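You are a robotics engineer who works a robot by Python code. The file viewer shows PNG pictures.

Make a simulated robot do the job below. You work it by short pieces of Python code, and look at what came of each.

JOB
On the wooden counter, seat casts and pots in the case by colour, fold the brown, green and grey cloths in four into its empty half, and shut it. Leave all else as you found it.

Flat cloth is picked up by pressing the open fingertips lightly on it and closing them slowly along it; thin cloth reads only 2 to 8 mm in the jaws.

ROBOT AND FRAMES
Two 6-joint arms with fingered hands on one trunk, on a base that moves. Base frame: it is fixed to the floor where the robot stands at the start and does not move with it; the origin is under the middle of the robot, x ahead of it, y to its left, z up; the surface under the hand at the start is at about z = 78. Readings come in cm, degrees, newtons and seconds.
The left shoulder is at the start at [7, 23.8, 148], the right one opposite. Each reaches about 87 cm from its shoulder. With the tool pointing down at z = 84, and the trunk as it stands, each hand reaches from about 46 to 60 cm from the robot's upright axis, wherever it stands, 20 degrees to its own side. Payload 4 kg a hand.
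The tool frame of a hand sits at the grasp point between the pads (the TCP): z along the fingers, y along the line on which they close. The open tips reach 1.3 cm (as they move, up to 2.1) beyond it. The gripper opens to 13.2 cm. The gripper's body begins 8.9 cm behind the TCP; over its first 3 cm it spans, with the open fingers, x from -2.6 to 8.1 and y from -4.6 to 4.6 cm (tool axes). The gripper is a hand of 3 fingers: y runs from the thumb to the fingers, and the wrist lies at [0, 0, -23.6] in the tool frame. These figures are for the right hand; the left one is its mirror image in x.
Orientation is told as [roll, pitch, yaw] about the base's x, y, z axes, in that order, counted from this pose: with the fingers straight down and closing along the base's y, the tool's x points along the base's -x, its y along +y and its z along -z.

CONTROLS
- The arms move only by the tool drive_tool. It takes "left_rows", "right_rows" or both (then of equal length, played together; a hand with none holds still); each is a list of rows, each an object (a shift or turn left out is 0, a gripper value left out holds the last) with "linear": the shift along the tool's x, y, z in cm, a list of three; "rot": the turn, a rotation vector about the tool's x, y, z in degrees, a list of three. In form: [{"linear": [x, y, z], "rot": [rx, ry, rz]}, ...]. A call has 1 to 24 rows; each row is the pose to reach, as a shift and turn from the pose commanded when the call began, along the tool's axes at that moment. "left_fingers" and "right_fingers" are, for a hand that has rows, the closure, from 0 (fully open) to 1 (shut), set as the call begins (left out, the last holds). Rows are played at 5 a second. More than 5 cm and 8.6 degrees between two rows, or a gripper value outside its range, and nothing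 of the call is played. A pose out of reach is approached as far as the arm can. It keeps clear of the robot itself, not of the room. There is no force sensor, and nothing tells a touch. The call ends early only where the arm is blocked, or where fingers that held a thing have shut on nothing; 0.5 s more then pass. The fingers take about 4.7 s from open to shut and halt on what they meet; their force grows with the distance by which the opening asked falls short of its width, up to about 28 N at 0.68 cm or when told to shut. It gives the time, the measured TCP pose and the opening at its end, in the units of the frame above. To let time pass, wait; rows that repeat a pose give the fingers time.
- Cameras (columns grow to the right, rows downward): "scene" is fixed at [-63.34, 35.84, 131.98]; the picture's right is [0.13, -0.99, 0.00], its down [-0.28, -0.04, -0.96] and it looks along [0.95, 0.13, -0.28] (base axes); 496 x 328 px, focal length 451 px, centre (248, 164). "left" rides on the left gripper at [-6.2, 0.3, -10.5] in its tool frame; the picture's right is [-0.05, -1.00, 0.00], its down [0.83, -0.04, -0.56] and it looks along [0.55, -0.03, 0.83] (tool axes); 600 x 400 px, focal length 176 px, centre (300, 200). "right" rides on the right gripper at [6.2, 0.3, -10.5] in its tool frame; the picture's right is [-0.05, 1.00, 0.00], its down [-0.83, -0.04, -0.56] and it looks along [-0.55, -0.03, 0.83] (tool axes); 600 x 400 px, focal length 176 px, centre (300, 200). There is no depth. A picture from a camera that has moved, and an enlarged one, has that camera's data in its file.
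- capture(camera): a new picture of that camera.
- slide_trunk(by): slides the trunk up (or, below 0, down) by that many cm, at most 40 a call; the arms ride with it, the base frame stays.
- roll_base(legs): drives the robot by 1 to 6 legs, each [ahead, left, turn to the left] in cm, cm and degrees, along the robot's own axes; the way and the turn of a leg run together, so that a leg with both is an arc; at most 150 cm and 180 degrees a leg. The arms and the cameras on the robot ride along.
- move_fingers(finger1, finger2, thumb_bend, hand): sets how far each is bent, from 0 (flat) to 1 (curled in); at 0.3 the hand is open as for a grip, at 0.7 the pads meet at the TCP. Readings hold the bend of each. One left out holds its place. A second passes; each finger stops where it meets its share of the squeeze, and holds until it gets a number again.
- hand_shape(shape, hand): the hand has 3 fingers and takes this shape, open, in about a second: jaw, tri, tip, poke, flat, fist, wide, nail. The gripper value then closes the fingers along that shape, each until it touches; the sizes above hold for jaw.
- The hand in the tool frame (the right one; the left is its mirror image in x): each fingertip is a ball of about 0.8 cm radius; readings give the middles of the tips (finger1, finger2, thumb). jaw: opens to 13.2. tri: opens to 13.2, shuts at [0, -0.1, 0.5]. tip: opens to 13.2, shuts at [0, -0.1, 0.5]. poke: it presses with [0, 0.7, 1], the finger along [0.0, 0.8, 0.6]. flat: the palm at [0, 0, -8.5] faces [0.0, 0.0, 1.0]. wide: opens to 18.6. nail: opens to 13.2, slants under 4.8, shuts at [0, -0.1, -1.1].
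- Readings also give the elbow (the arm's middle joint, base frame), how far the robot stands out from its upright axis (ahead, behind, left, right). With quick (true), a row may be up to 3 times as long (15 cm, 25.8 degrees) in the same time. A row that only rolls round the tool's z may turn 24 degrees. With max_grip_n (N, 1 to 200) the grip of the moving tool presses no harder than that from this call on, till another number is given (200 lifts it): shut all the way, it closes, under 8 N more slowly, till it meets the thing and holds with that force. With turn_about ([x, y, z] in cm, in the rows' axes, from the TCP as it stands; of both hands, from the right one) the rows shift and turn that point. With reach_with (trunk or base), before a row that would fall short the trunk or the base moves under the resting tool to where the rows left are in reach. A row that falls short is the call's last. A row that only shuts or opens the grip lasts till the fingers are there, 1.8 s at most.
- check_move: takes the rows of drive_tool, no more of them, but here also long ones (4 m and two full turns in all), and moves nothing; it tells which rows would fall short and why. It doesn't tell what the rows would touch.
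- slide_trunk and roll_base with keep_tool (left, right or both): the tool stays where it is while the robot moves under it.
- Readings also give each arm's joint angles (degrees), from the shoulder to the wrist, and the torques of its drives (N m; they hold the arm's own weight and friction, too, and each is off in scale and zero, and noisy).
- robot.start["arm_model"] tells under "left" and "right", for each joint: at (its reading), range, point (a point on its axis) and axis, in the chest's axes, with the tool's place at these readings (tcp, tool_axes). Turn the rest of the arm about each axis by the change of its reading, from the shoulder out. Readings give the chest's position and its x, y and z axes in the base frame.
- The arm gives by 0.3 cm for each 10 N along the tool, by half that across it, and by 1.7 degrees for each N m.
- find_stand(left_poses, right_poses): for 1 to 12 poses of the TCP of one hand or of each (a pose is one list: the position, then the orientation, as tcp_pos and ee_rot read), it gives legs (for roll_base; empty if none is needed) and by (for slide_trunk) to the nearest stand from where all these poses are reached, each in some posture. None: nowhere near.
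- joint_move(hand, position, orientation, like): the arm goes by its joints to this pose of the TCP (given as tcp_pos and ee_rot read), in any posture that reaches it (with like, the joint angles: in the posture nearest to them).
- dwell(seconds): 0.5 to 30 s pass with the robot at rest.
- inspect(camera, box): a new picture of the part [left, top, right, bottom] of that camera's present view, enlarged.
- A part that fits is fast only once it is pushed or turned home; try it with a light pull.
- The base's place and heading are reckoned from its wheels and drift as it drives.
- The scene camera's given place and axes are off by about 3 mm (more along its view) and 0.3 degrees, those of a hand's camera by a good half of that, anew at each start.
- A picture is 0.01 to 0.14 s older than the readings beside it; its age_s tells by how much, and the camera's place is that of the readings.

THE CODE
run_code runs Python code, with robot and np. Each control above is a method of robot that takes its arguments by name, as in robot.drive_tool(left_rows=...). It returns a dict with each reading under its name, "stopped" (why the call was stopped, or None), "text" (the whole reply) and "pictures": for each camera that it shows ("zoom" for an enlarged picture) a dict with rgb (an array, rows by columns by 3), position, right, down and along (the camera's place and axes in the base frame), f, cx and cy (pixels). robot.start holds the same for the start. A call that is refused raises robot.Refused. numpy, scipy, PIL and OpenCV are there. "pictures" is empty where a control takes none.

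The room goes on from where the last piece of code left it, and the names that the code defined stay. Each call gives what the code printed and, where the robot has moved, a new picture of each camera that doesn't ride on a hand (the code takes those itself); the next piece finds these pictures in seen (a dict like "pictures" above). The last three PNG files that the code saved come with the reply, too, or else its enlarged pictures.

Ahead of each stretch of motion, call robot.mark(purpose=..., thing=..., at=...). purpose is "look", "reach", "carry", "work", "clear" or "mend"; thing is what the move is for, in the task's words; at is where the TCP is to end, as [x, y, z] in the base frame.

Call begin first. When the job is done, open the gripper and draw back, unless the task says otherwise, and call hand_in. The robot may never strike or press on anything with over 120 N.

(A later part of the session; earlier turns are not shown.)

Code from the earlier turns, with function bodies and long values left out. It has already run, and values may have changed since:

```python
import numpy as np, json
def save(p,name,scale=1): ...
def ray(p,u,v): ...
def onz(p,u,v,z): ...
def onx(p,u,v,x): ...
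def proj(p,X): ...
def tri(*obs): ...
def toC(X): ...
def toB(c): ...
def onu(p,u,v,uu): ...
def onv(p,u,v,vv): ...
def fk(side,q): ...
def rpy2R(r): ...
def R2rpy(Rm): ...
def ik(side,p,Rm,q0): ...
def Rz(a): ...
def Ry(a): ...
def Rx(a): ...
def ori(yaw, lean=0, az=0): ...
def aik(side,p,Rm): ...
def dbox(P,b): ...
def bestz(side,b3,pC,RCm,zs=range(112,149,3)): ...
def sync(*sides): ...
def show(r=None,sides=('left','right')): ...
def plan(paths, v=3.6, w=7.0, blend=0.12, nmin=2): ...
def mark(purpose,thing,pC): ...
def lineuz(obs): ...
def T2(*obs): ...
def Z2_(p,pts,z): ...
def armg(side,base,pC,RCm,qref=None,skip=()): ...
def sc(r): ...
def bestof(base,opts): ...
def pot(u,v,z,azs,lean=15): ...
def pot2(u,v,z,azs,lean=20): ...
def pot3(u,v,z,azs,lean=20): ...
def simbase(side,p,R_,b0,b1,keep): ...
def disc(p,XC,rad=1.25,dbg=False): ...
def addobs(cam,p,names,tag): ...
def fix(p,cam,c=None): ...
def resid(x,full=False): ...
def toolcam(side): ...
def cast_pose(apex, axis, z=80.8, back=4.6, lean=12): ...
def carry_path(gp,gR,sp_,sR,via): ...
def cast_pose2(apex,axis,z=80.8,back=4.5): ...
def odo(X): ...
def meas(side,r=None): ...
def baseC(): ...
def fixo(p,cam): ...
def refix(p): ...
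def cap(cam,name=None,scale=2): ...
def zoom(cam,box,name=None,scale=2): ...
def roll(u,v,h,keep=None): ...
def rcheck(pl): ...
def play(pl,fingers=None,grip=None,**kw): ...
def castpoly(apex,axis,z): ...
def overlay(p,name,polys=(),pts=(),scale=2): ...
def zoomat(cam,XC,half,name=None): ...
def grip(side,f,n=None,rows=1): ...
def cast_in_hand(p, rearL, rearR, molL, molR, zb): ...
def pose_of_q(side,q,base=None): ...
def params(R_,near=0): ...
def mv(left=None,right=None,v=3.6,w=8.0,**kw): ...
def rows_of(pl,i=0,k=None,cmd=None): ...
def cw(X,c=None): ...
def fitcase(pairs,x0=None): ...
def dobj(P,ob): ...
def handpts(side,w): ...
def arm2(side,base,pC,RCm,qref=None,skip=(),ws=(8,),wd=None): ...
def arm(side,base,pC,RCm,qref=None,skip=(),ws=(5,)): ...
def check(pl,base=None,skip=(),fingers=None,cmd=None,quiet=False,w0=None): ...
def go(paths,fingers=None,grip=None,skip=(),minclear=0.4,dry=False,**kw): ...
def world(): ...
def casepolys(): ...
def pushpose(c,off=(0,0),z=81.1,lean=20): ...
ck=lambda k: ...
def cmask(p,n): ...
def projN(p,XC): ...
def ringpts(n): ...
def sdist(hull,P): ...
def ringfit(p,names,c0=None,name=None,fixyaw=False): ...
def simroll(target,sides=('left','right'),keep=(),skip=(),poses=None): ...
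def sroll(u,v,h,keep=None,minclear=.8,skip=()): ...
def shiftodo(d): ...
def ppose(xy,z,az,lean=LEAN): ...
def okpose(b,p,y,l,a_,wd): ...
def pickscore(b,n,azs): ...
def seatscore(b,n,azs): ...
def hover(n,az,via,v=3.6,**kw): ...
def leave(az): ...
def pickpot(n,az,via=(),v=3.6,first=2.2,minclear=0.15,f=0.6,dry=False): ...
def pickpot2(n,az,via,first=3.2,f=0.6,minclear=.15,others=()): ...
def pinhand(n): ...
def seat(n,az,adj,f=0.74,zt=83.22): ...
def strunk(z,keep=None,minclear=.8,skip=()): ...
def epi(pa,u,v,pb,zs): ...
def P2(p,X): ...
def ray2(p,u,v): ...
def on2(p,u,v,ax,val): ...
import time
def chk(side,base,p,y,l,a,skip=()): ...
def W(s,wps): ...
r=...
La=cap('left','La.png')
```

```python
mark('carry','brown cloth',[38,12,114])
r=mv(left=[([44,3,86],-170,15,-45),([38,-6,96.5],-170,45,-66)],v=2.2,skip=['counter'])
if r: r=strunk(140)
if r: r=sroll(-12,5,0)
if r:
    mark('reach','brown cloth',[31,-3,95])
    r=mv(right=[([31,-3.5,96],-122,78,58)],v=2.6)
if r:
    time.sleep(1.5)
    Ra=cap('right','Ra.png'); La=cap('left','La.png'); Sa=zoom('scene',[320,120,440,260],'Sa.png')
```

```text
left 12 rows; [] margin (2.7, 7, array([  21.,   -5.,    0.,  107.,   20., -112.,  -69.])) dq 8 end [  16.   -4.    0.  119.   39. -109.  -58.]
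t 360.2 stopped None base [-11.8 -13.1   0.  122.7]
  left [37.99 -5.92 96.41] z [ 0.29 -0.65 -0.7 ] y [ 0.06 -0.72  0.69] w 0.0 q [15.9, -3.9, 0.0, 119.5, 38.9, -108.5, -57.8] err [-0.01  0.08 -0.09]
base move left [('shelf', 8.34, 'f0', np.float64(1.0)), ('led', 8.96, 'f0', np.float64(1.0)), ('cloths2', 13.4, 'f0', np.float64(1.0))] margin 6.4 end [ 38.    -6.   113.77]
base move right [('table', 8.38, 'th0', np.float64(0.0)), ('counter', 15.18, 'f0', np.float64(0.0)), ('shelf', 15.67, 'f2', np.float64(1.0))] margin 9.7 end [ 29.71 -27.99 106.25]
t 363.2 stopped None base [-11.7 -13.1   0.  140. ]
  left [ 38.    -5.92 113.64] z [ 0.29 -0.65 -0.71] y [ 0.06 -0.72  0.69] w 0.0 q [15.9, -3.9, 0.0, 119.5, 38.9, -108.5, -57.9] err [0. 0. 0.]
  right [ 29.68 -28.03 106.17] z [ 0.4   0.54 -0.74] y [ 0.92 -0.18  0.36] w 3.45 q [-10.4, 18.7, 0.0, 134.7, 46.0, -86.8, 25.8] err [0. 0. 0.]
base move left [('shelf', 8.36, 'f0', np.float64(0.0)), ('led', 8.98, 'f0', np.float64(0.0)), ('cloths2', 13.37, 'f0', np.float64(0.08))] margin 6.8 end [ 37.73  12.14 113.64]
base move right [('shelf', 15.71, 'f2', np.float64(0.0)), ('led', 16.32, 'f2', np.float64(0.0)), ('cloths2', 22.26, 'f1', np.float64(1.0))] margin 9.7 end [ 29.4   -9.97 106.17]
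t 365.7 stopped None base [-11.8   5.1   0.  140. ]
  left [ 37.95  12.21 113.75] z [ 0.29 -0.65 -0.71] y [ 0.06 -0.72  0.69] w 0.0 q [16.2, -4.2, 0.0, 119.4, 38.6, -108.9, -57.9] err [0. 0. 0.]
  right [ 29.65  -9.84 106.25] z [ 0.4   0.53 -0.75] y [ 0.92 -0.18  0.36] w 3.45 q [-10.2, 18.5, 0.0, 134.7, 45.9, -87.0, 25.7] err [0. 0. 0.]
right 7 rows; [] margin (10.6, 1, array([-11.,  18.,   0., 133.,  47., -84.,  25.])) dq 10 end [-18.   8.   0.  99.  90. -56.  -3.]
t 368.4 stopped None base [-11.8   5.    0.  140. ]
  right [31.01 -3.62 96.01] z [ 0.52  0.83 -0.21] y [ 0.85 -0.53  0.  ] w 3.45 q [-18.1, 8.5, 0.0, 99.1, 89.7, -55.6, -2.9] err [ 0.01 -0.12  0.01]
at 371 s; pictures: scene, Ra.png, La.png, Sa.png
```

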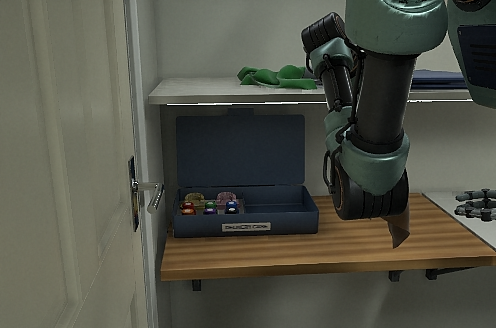

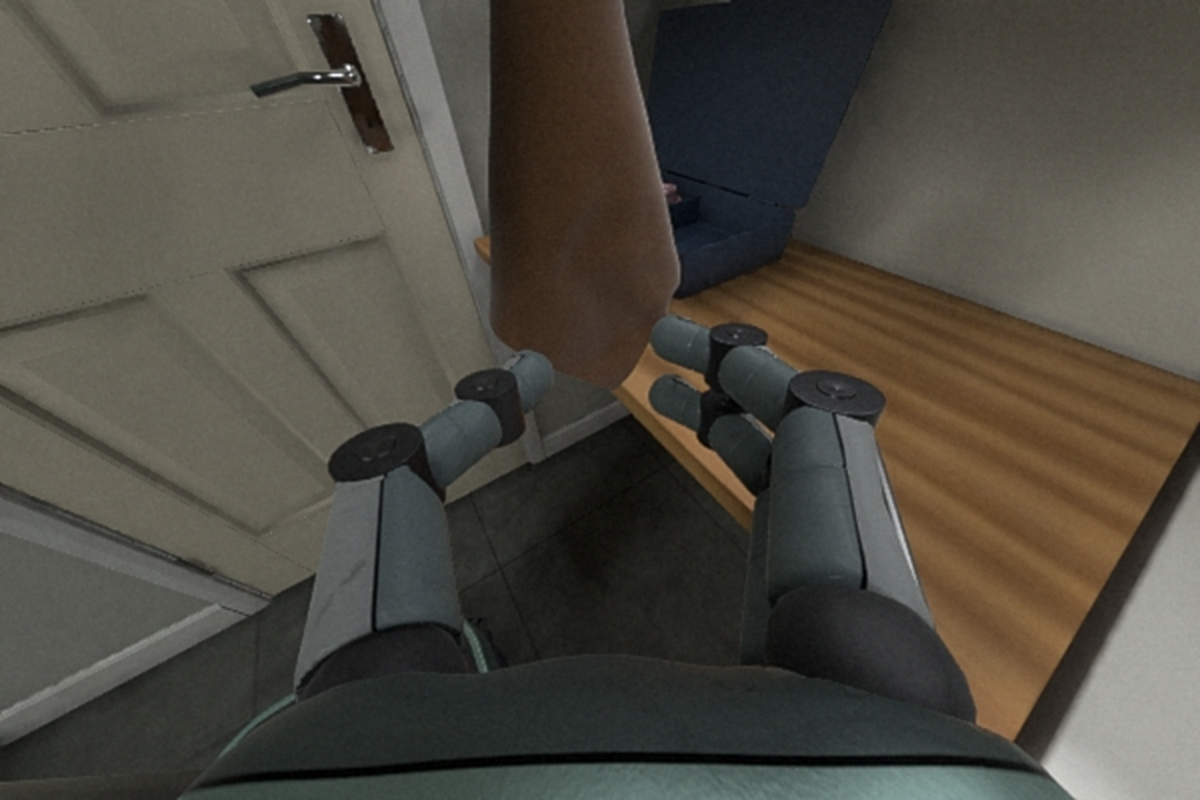

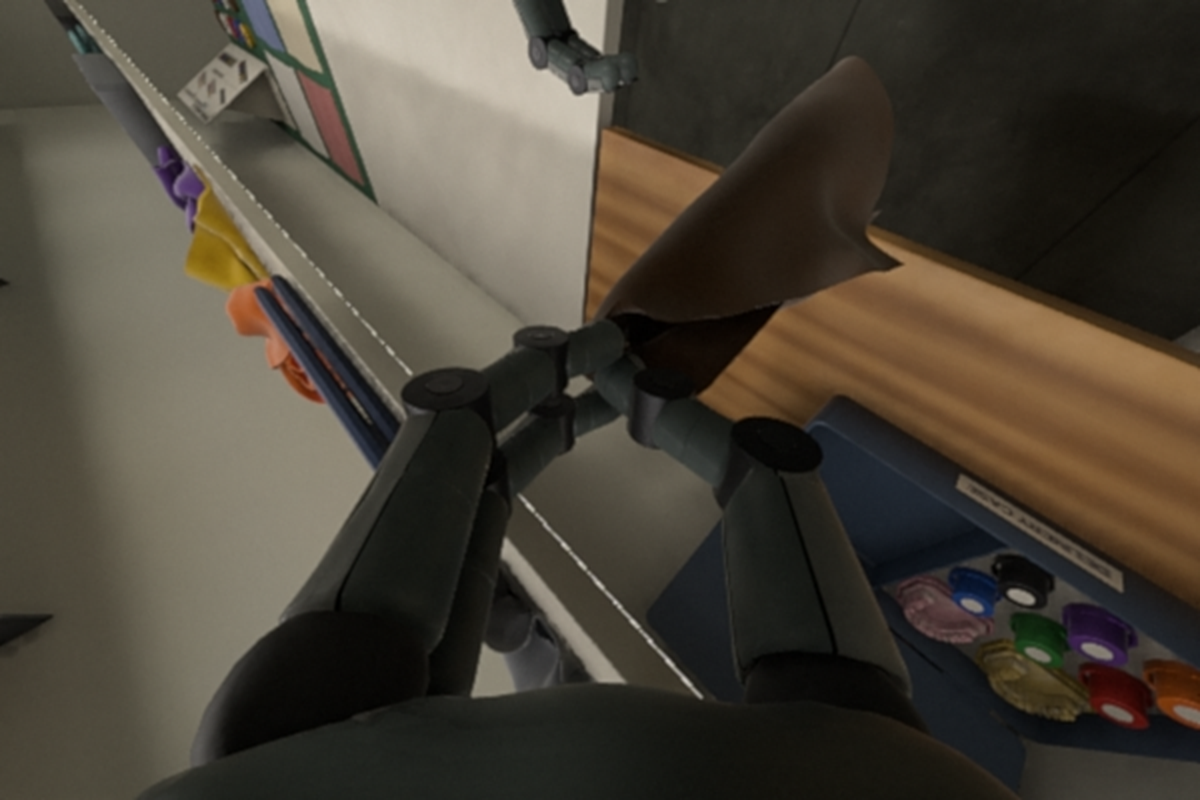

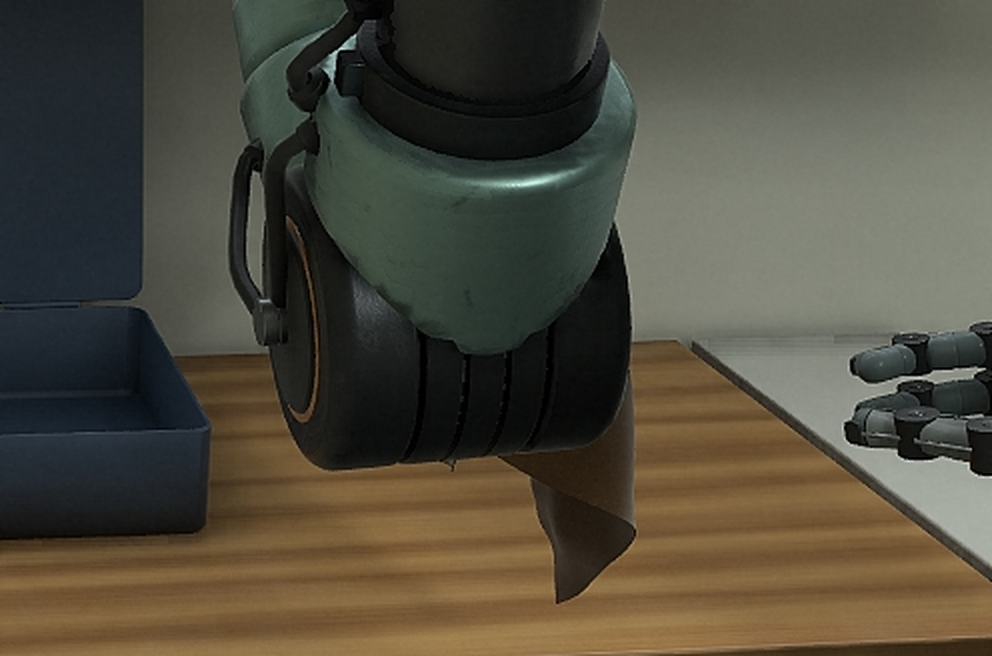

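```python
Lb=zoom('left',[290,10,480,210],'Lb.png')
print(T2((La,902,266),(Sa,453,470)), T2((La,855,57),(Sa,636,530)), T2((La,880,212),(Sa,558,603)))
print([np.round(on2(La,*uv,2,z),1) for uv,z in [((866,232),91.5),((860,275),95),((780,305),102),((885,180),90)]])
```

```text
(array([37.99, 15.44, 91.01]), [1.92, 1.92]) (array([30.44,  8.  , 90.47]), [0.42, 0.42]) (array([37.24, 10.95, 84.07]), [2.85, 2.85])
[array([37.7, 14.3, 91.5]), array([38.8, 15.7, 95. ]), array([ 38.9,  13.9, 102. ]), array([35.3, 13.3, 90. ])]
at 371 s; pictures: Lb.png
```

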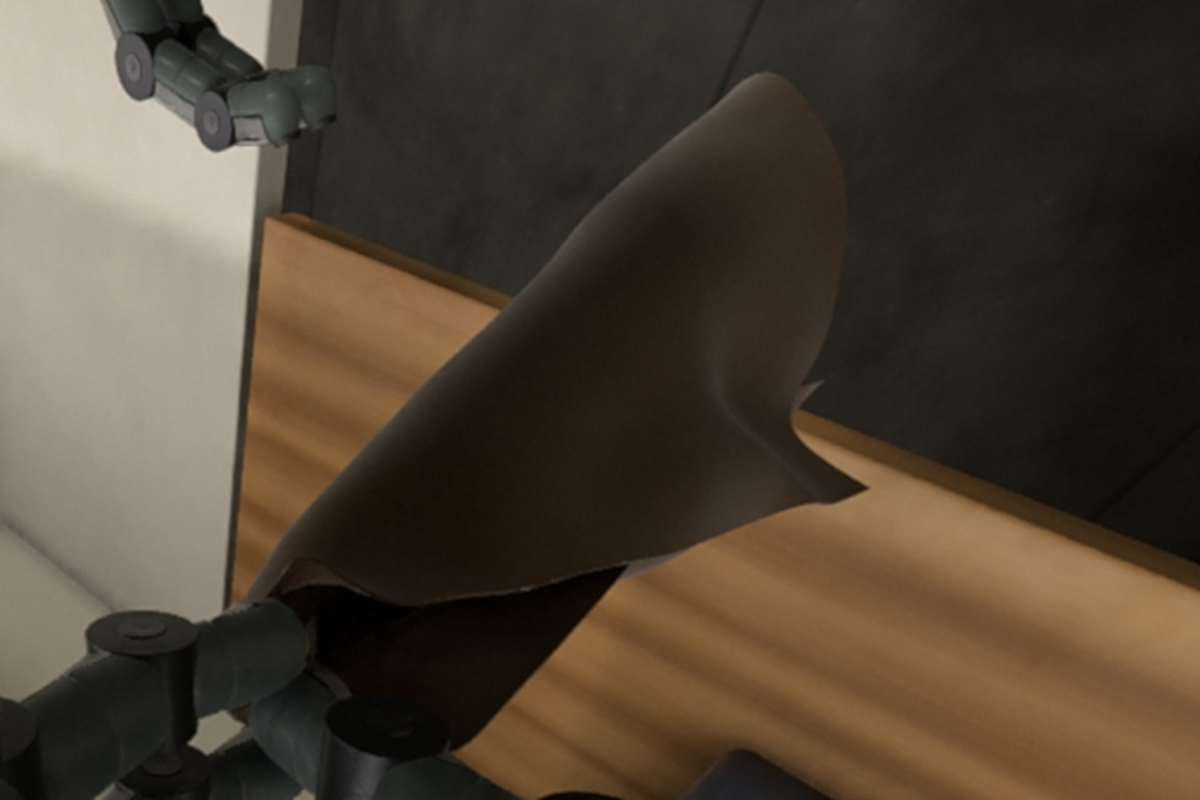

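```python
mark('work','brown cloth',[38,12.2,113.7])
r=mv(left=[([38,12.2,113.7],-30,45,-66)],w=8.4)
time.sleep(2.5)
Ra=zoom('right',[200,0,400,220],'Ra.png'); La=cap('left','La.png'); Sa=zoom('scene',[350,170,440,260],'Sa.png')
```

```text
left 18 rows; [] margin (6.6, 1, array([  16.,   -3.,    0.,  119.,   39., -108.,  -55.])) dq 10 end [  16.   -3.    0.  119.   39. -108.   82.]
t 374.9 stopped None base [-11.8   5.    0.  140. ]
  left [ 38.    12.12 113.71] z [ 0.29 -0.65 -0.71] y [ 0.57  0.71 -0.42] w 0.0 q [16.2, -4.1, 0.0, 119.2, 38.6, -108.8, 82.2] err [ 0.   -0.08  0.01]
at 380 s; pictures: scene, Ra.png, La.png, Sa.png
```

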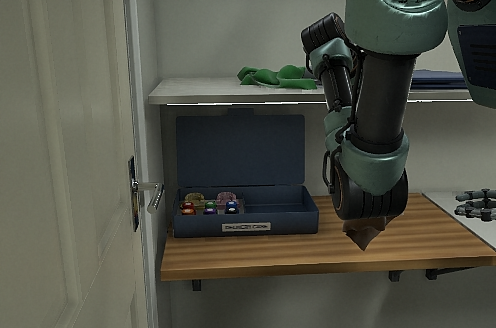

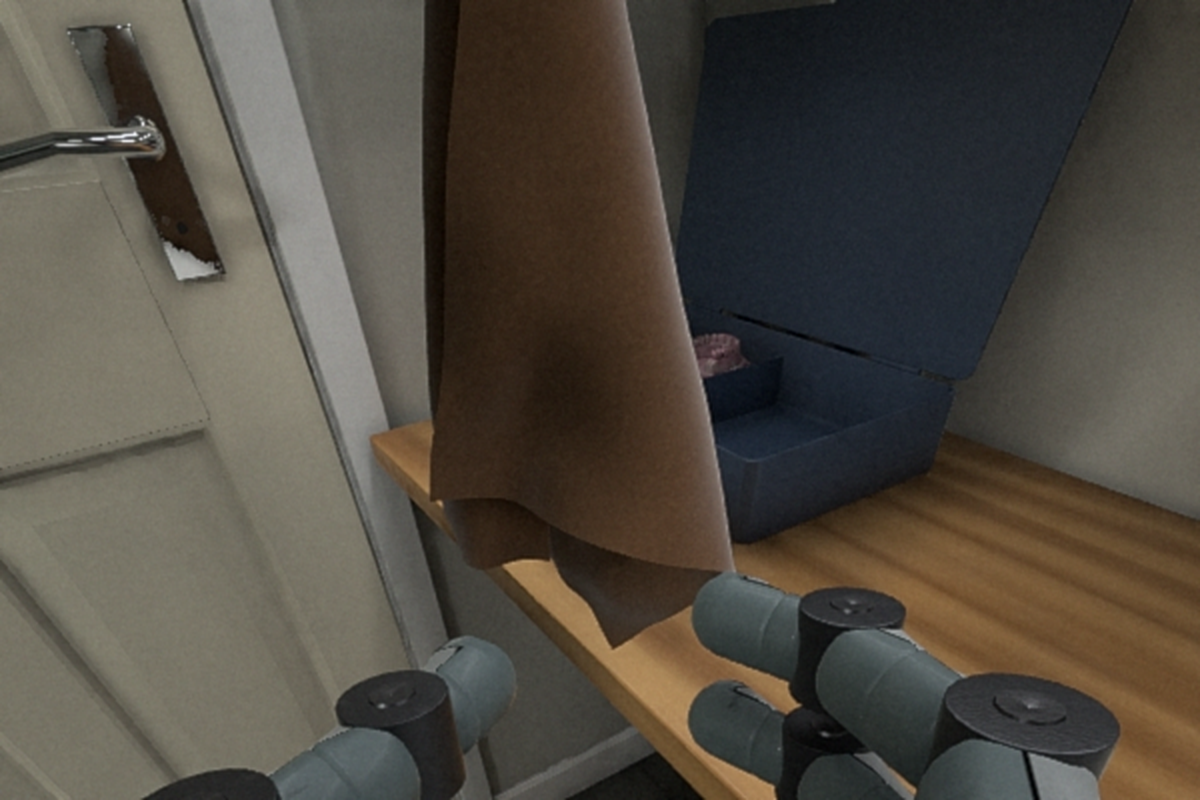

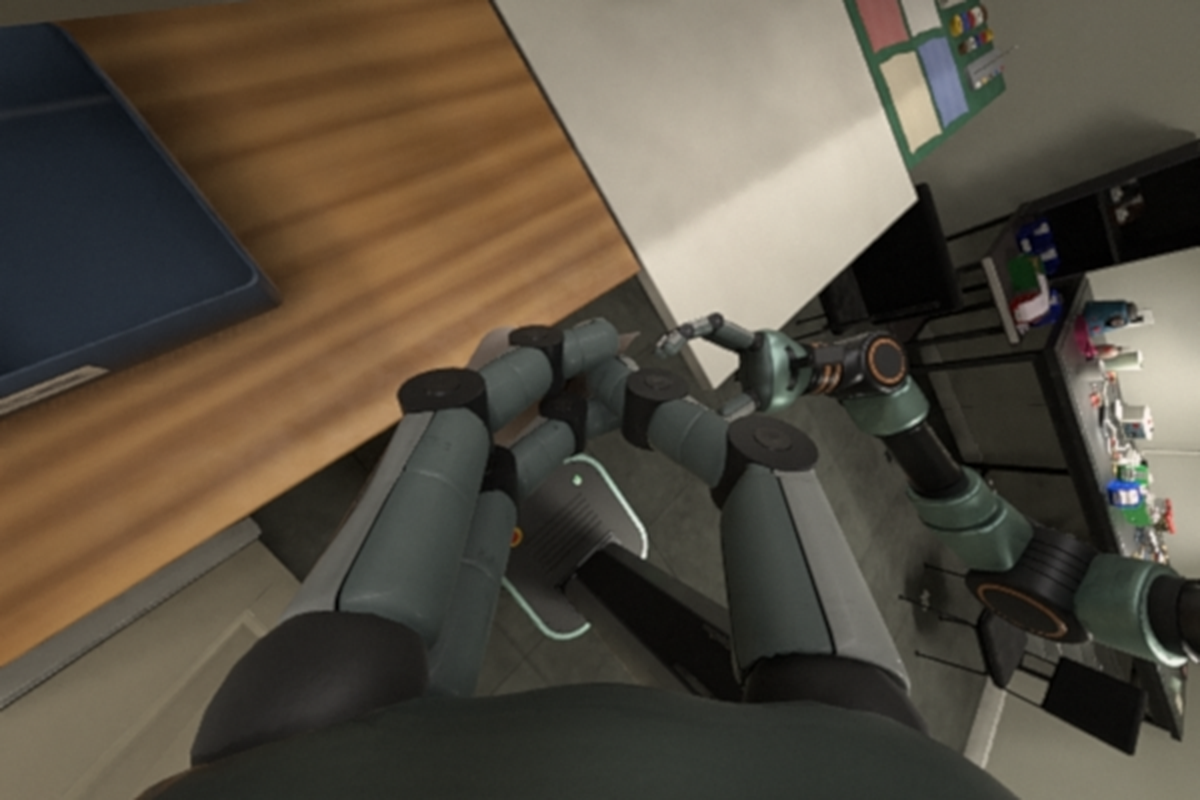

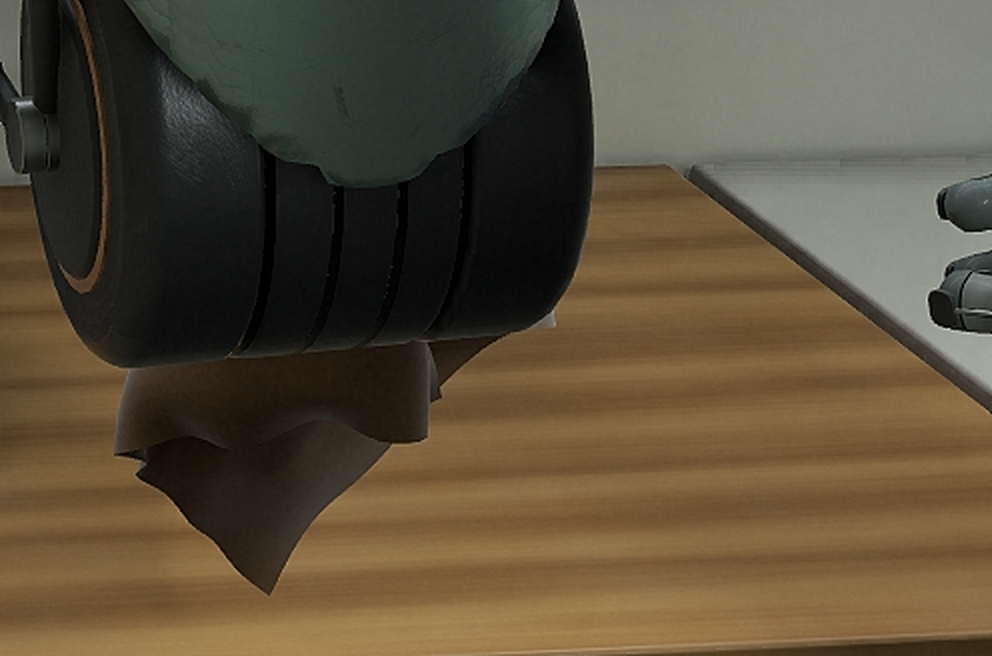

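```python
print([ (np.round(on2(Ra,431,499,2,z),1),P2(Sa,on2(Ra,431,499,2,z))) for z in (94,93,92,91)])
r=mv(left=[([38,12.2,113.7],12,45,-66)],w=6)
time.sleep(2.5)
Ra=zoom('right',[200,0,400,220],'Ra.png'); Sa=zoom('scene',[350,170,440,260],'Sa.png');La=zoom('left',[150,80,400,260],'La.png')
```

```text
[(array([32.8, 10.1, 94. ]), array([499., 320.])), (array([33.4, 12.2, 93. ]), array([419., 346.])), (array([34. , 14.3, 92. ]), array([341., 371.])), (array([34.6, 16.4, 91. ]), array([264., 397.]))]
left 9 rows; [] margin (6.6, 1, array([  16.,   -3.,    0.,  119.,   39., -108.,   84.])) dq 6 end [  16.   -3.    0.  119.   39. -108.  124.]
t 381.7 stopped None base [-11.8   5.    0.  140. ]
  left [ 38.02  12.09 113.75] z [ 0.29 -0.64 -0.71] y [-0.09  0.72 -0.69] w 0.0 q [16.3, -4.4, 0.0, 119.3, 38.0, -109.1, 123.9] err [ 0.02 -0.11  0.05]
at 383 s; pictures: scene, Ra.png, Sa.png, La.png
```

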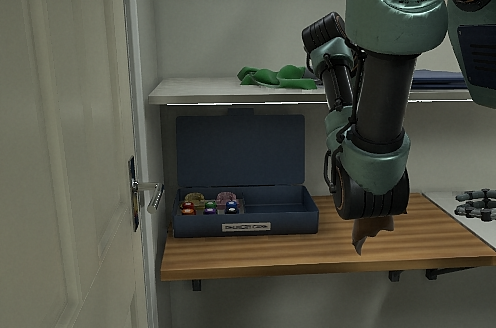

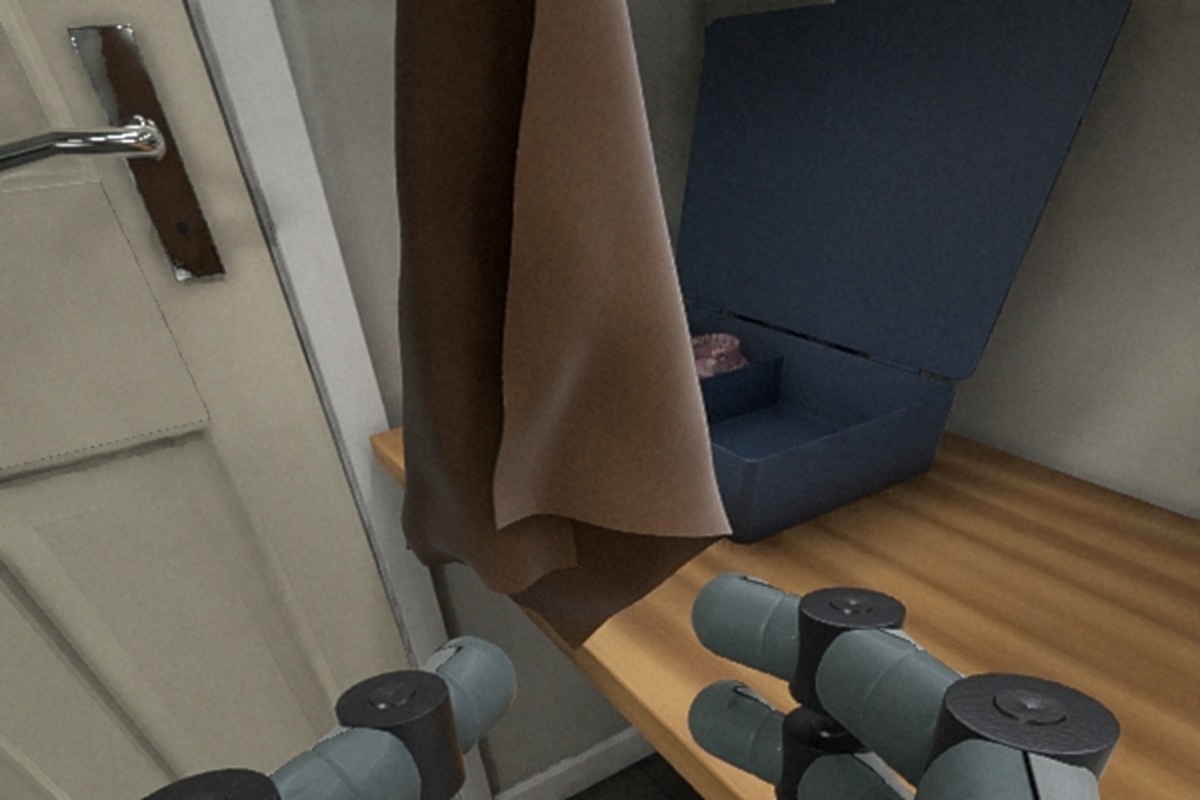

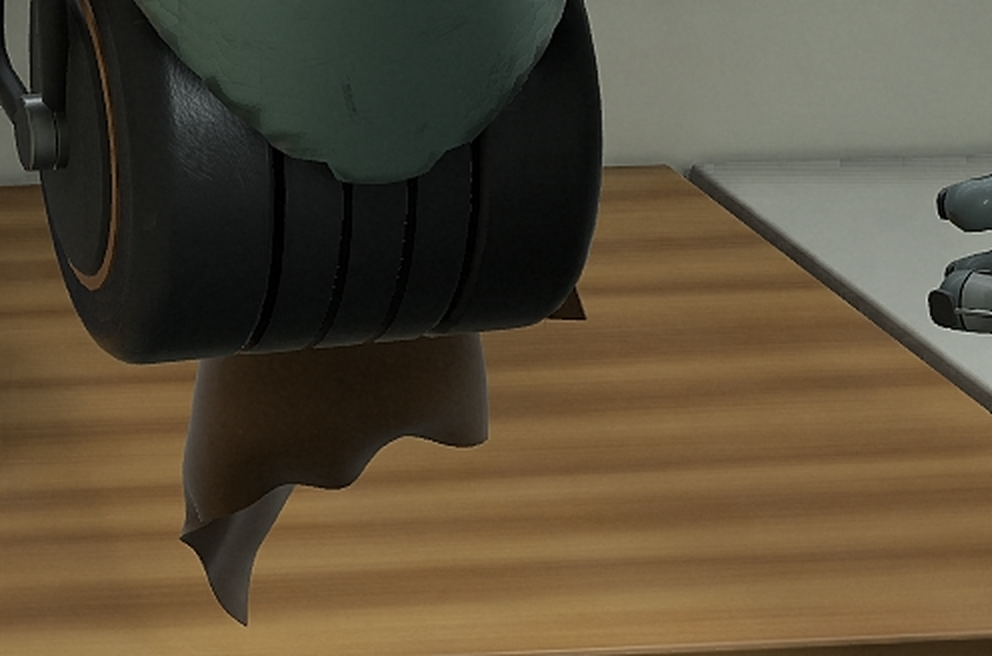

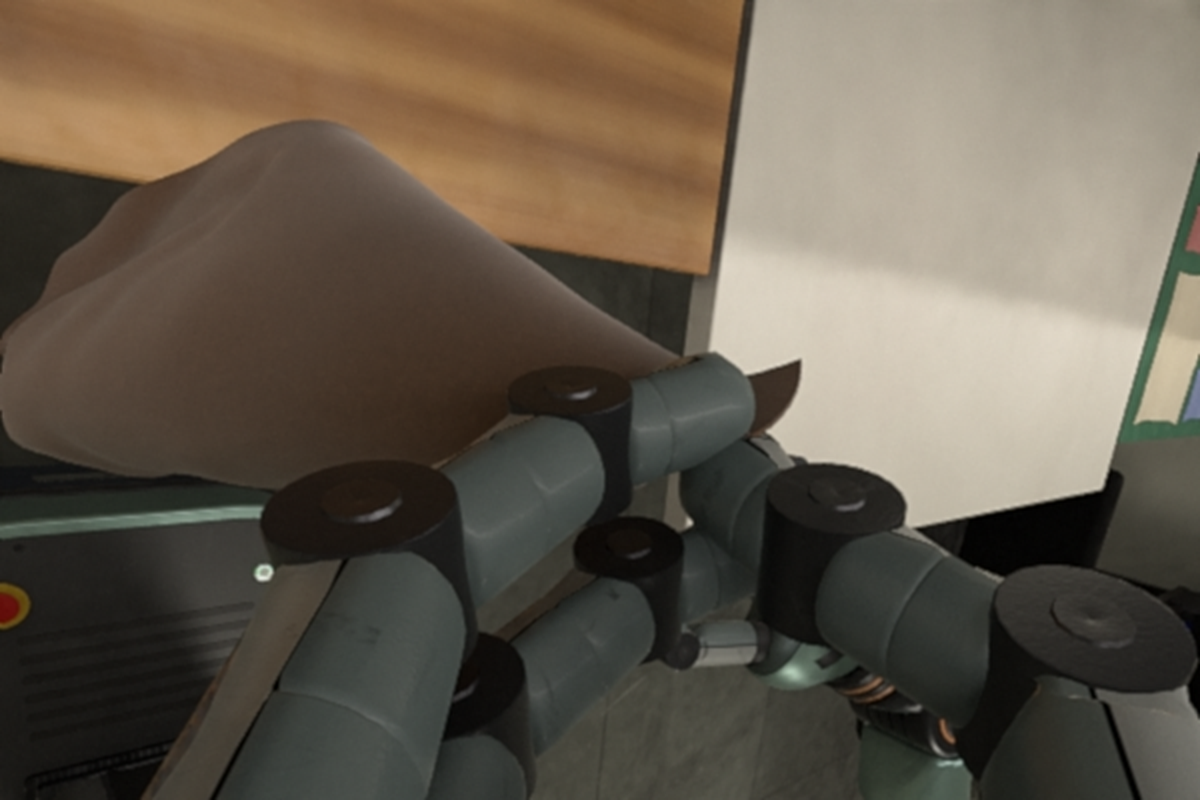

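```python
Bc,_=T2((Ra,497,529),(Sa,585,319)); print(Bc,_)
print([np.round(on2(Ra,*uv,2,z),1) for uv,z in [((535,514),93.4),((575,519),92.5),((732,536),90.5),((495,470),96),((503,380),99)]])
print(T2((Ra,577,566),(Sa,487,440)))
Rb=zoom('right',[255,110,315,170],'Rb.png')
```

```text
[33.81  7.07 93.67] [0.15, 0.15]
[array([35.7,  7.9, 93.4]), array([37.5,  8.2, 92.5]), array([43.7,  6.3, 90.5]), array([33.9,  6.4, 96. ]), array([33.7,  4.5, 99. ])]
(array([37.23,  8.68, 89.15]), [1.06, 1.06])
at 383 s; pictures: Rb.png
```

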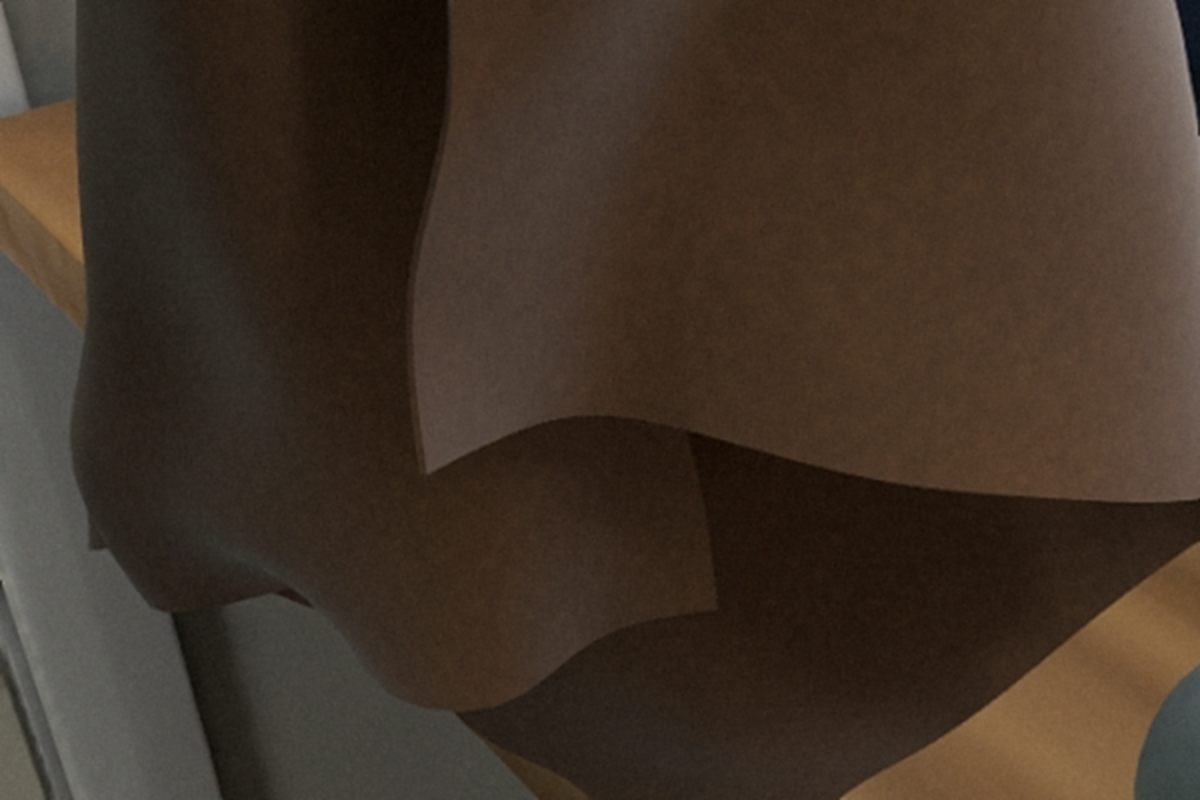

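```python
mark('reach','brown cloth',[35,7.3,95.1])
print(chk('right',baseC(),[35,7.3,95.1],-114,78,66),chk('right',baseC(),[35,7.3,95.1],-114,85,66),chk('right',baseC(),[35,7.3,95.1],-110,82,70))
r=mv(right=[([33.1,2.6,95.8],-112,80,68)],v=2.0,fingers={'right':0.78})
if r: Rc=zoom('right',[240,110,370,220],'Rc.png')
```

```text
(array([ -5.,  -8.,   0.,  86.,  73., -64.,  -5.]), 1.9, 15.39, ('counter', 'f0')) (array([ -4.,  -7.,   0.,  79.,  85., -64., -14.]), 4.4, 15.42, ('counter', 'f0')) (array([ -2.,  -6.,   0.,  79.,  80., -68., -10.]), 5.7, 15.39, ('counter', 'f0'))
right 5 rows; [] margin (17.8, 5, array([ -8.,   0.,   0.,  88.,  83., -67.,  -6.])) dq 4 end [ -8.   0.   0.  88.  83. -67.  -6.]
t 384.1 stopped None base [-11.8   5.    0.  140. ]
  right [33.01  2.53 95.78] z [ 0.37  0.91 -0.17] y [ 0.93 -0.37 -0.  ] w 3.0 q [-7.9, 0.6, 0.0, 88.9, 83.6, -67.1, -5.7] err [-0.09 -0.07 -0.02]
at 385 s; pictures: scene, Rc.png
```

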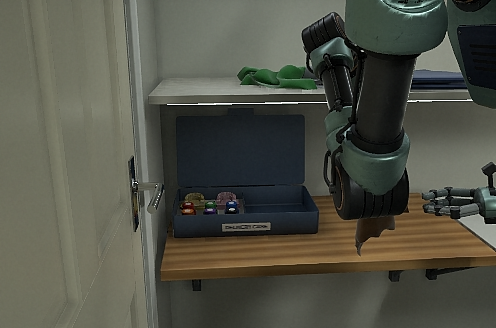

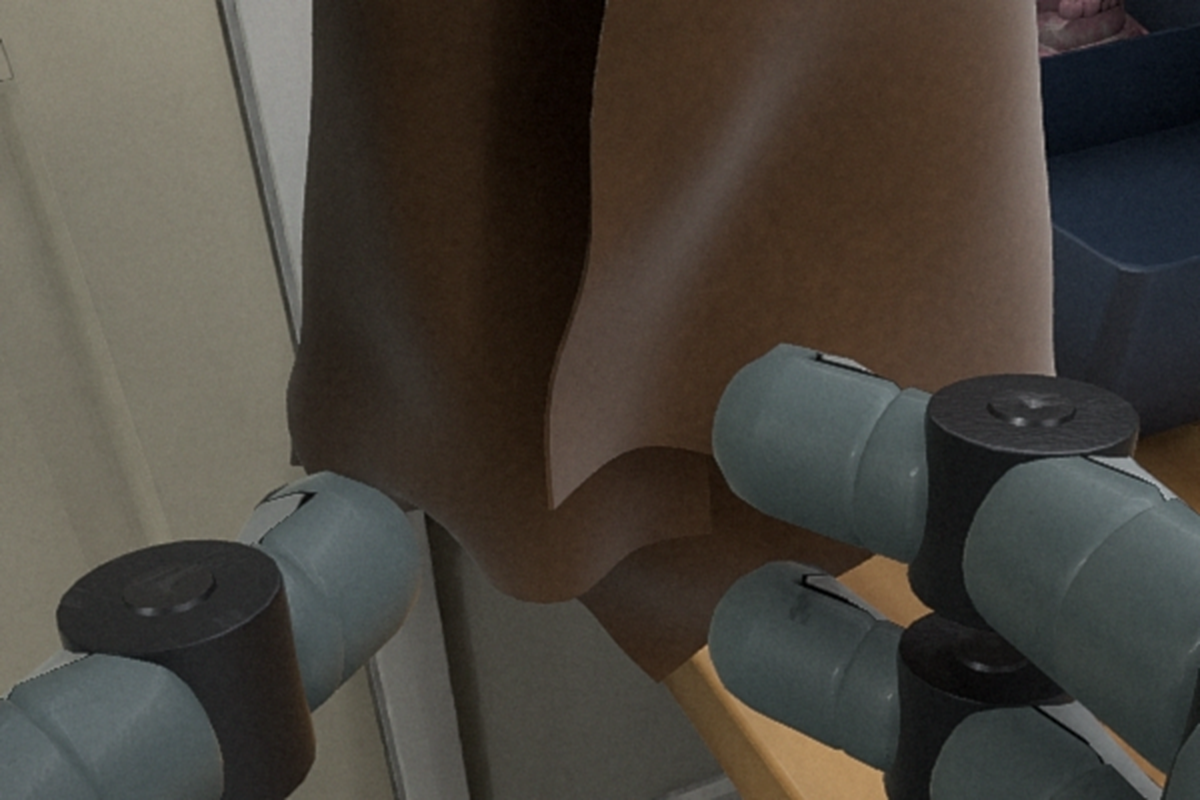

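```python
Bc,e=T2((Rb,428,474),(Rc,554,509)); B2,e2=T2((Rb,585,415),(Rc,640,447)); B3,e3=T2((Rb,410,330),(Rc,548,410))
print(Bc,e,B2,e2,B3,e3,T2((Rb,718,608),(Rc,711,533)))
d=(B2-Bc); d/=np.linalg.norm(d)
pp=Bc+1.5*d+np.array([0,0,1.4]); tcp=pp-0.5*ori(-112,80,68)[:,2]; print(pp,tcp)
r=mv(right=[(tcp+[0.05,0.05,0],-112,81,68)],v=1.3)
if r: Rf=zoom('right',[240,120,370,230],'Rf.png')
```

```text
[33.88  5.74 94.37] [0.46, 0.46] [36.06  7.54 93.46] [0.27, 0.27] [34.24  6.59 95.18] [0.43, 0.43] (array([38.83, 10.41, 88.93]), [0.21, 0.21])
[34.98  6.65 95.31] [34.8   6.19 95.4 ]
right 5 rows; [] margin (7.3, 5, array([ -4.,  -5.,   0.,  83.,  80., -66.,  -8.])) dq 2 end [ -4.  -5.   0.  83.  80. -66.  -8.]
t 386.4 stopped None base [-11.8   5.    0.  140. ]
  right [34.82  6.18 95.39] z [ 0.37  0.92 -0.15] y [ 0.93 -0.37 -0.  ] w 3.0 q [-4.4, -4.9, 0.0, 83.6, 80.0, -66.4, -8.0] err [-0.03 -0.06 -0.01]
at 386 s; pictures: scene, Rf.png
```

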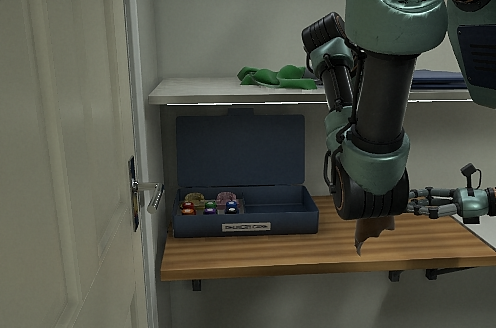

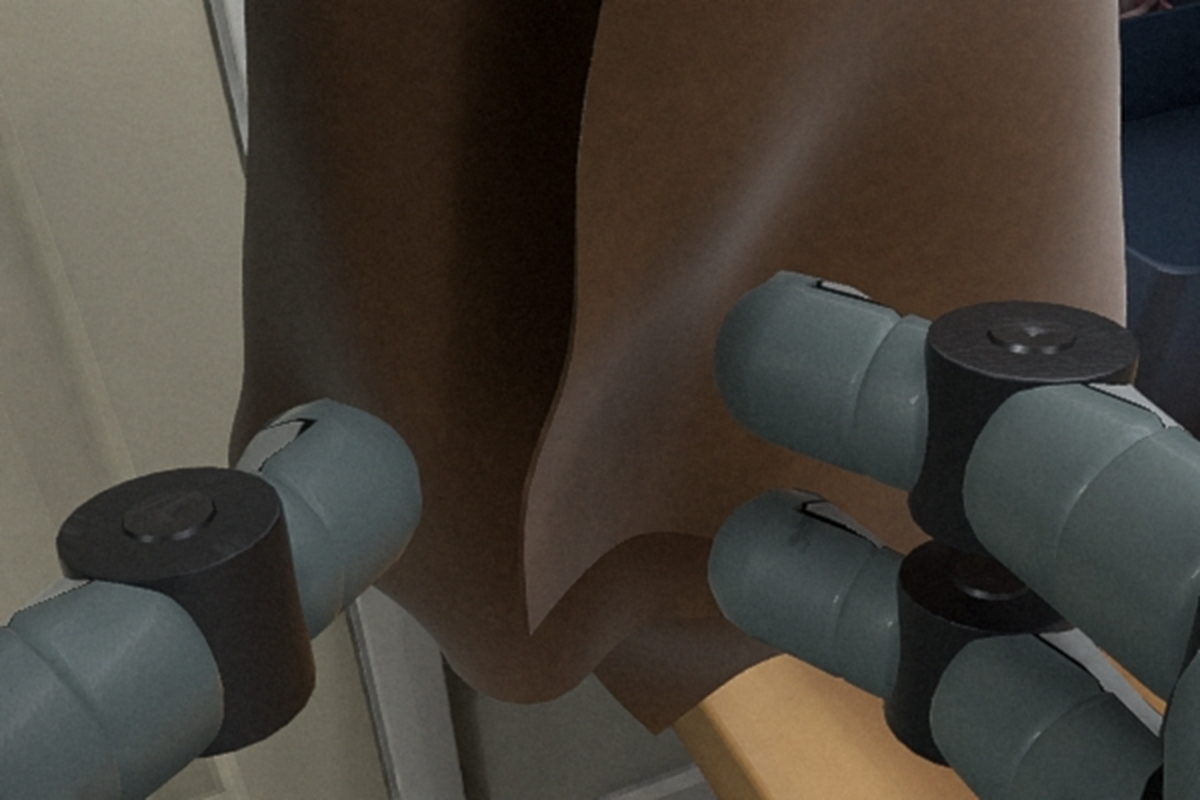

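```python
Bc,e=T2((Rf,530,636),(Rc,554,509)); B2,e2=T2((Rf,650,533),(Rc,640,447)); B3,e3=T2((Rf,526,500),(Rc,548,410))
p,Rm=meas('right')
print(Bc,e,B2,e2,B3,e3); print([(np.round((X-p)@Rm,2)) for X in (Bc,B2,B3)])
Sa=zoom('scene',[385,185,440,230],'Sa.png')
```

```text
[34.68  6.66 93.42] [0.01, 0.01] [36.96  8.68 92.47] [0.08, 0.08] [35.4   8.61 93.61] [0.0, 0.0]
[array([-1.89, -0.31,  0.69]), array([-2.4 ,  1.05,  3.53]), array([-1.38, -0.36,  2.72])]
at 386 s; pictures: Sa.png
```

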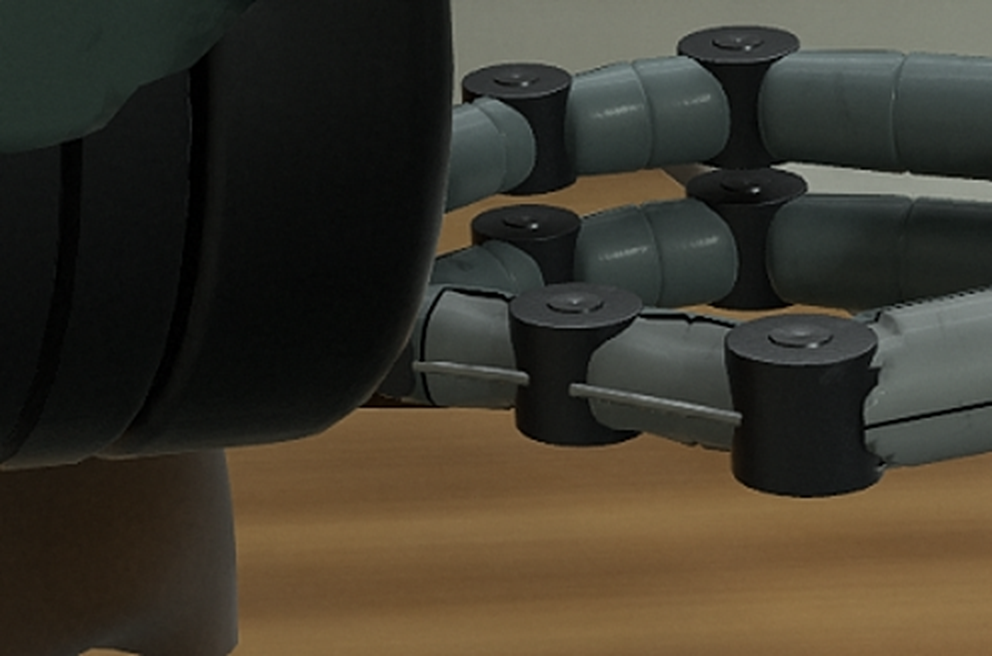

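```python
r=mv(right=[([35.6,8.25,94.8],-109,83,71)],v=1.0)
if r: Rg=zoom('right',[240,120,370,230],'Rg.png')
```

```text
right 4 rows; [] margin (4.3, 4, array([  0.,  -7.,   0.,  76.,  81., -68., -12.])) dq 4 end [  0.  -7.   0.  76.  81. -68. -12.]
t 387.6 stopped None base [-11.8   5.1   0.  140. ]
  right [35.61  8.21 94.81] z [ 0.32  0.94 -0.12] y [ 0.95 -0.32 -0.  ] w 3.0 q [0.0, -6.4, 0.0, 76.2, 81.3, -68.6, -12.2] err [ 0.01 -0.04  0.01]
at 388 s; pictures: scene, Rg.png
```

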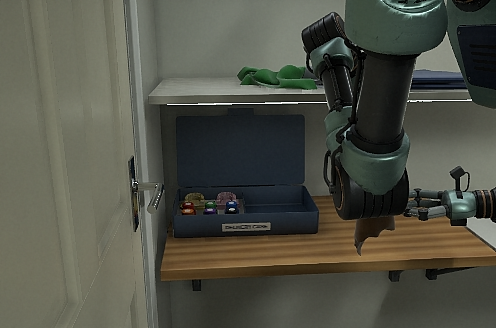

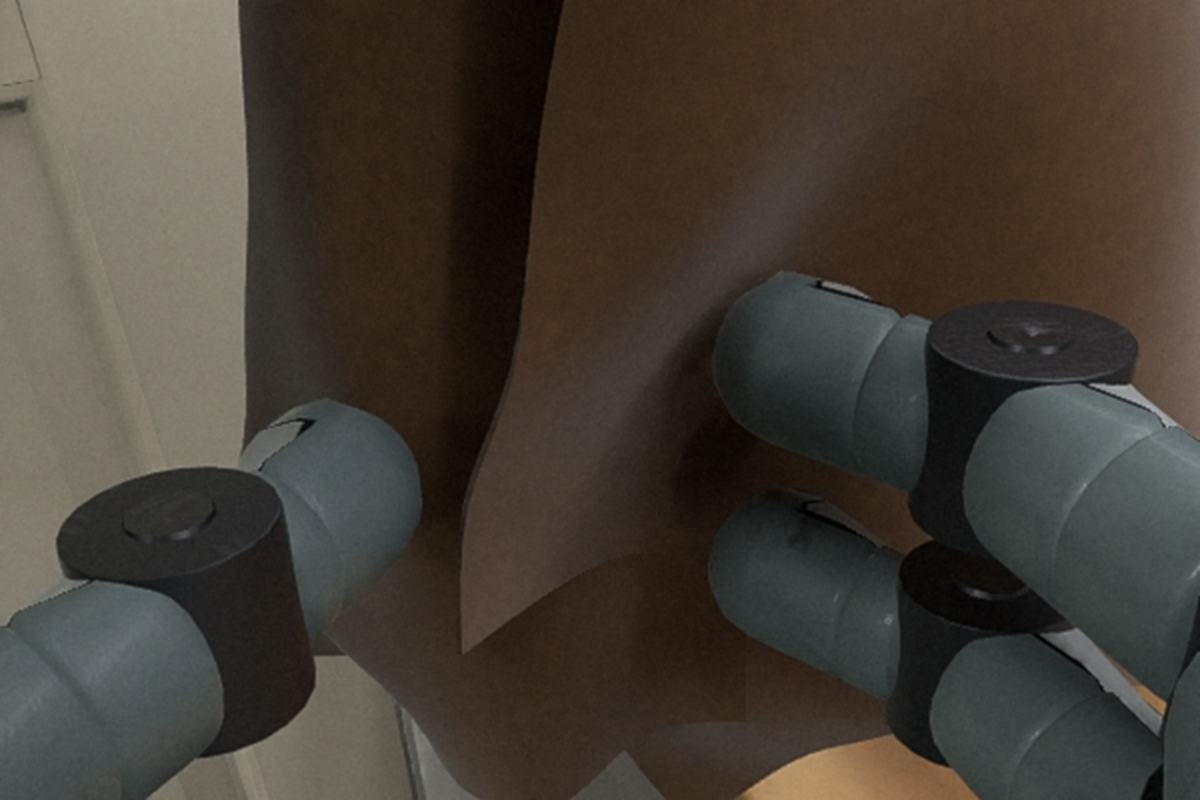

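```python
p,Rm=meas('right')
for z in (93.2,93.45,93.7): print(np.round((on2(Rg,463,654,2,z)-p)@Rm,2))
X,e=T2((Rg,463,654),(Rf,530,636)); print(X,e,np.round((X-p)@Rm,2))
Sa=zoom('scene',[385,185,440,230],'Sa.png'); La=zoom('left',[150,80,400,260],'La.png'); print(P2(La,X),P2(Sa,X))
```

```text
[-1.62 -0.98  0.04]
[-1.4  -0.94 -0.25]
[-1.18 -0.9  -0.54]
[33.36  2.17 98.63] [0.42, 0.42] [ 3.01 -0.18 -6.86]
[611. 485.] [783.  97.]
at 388 s; pictures: Sa.png, La.png
```

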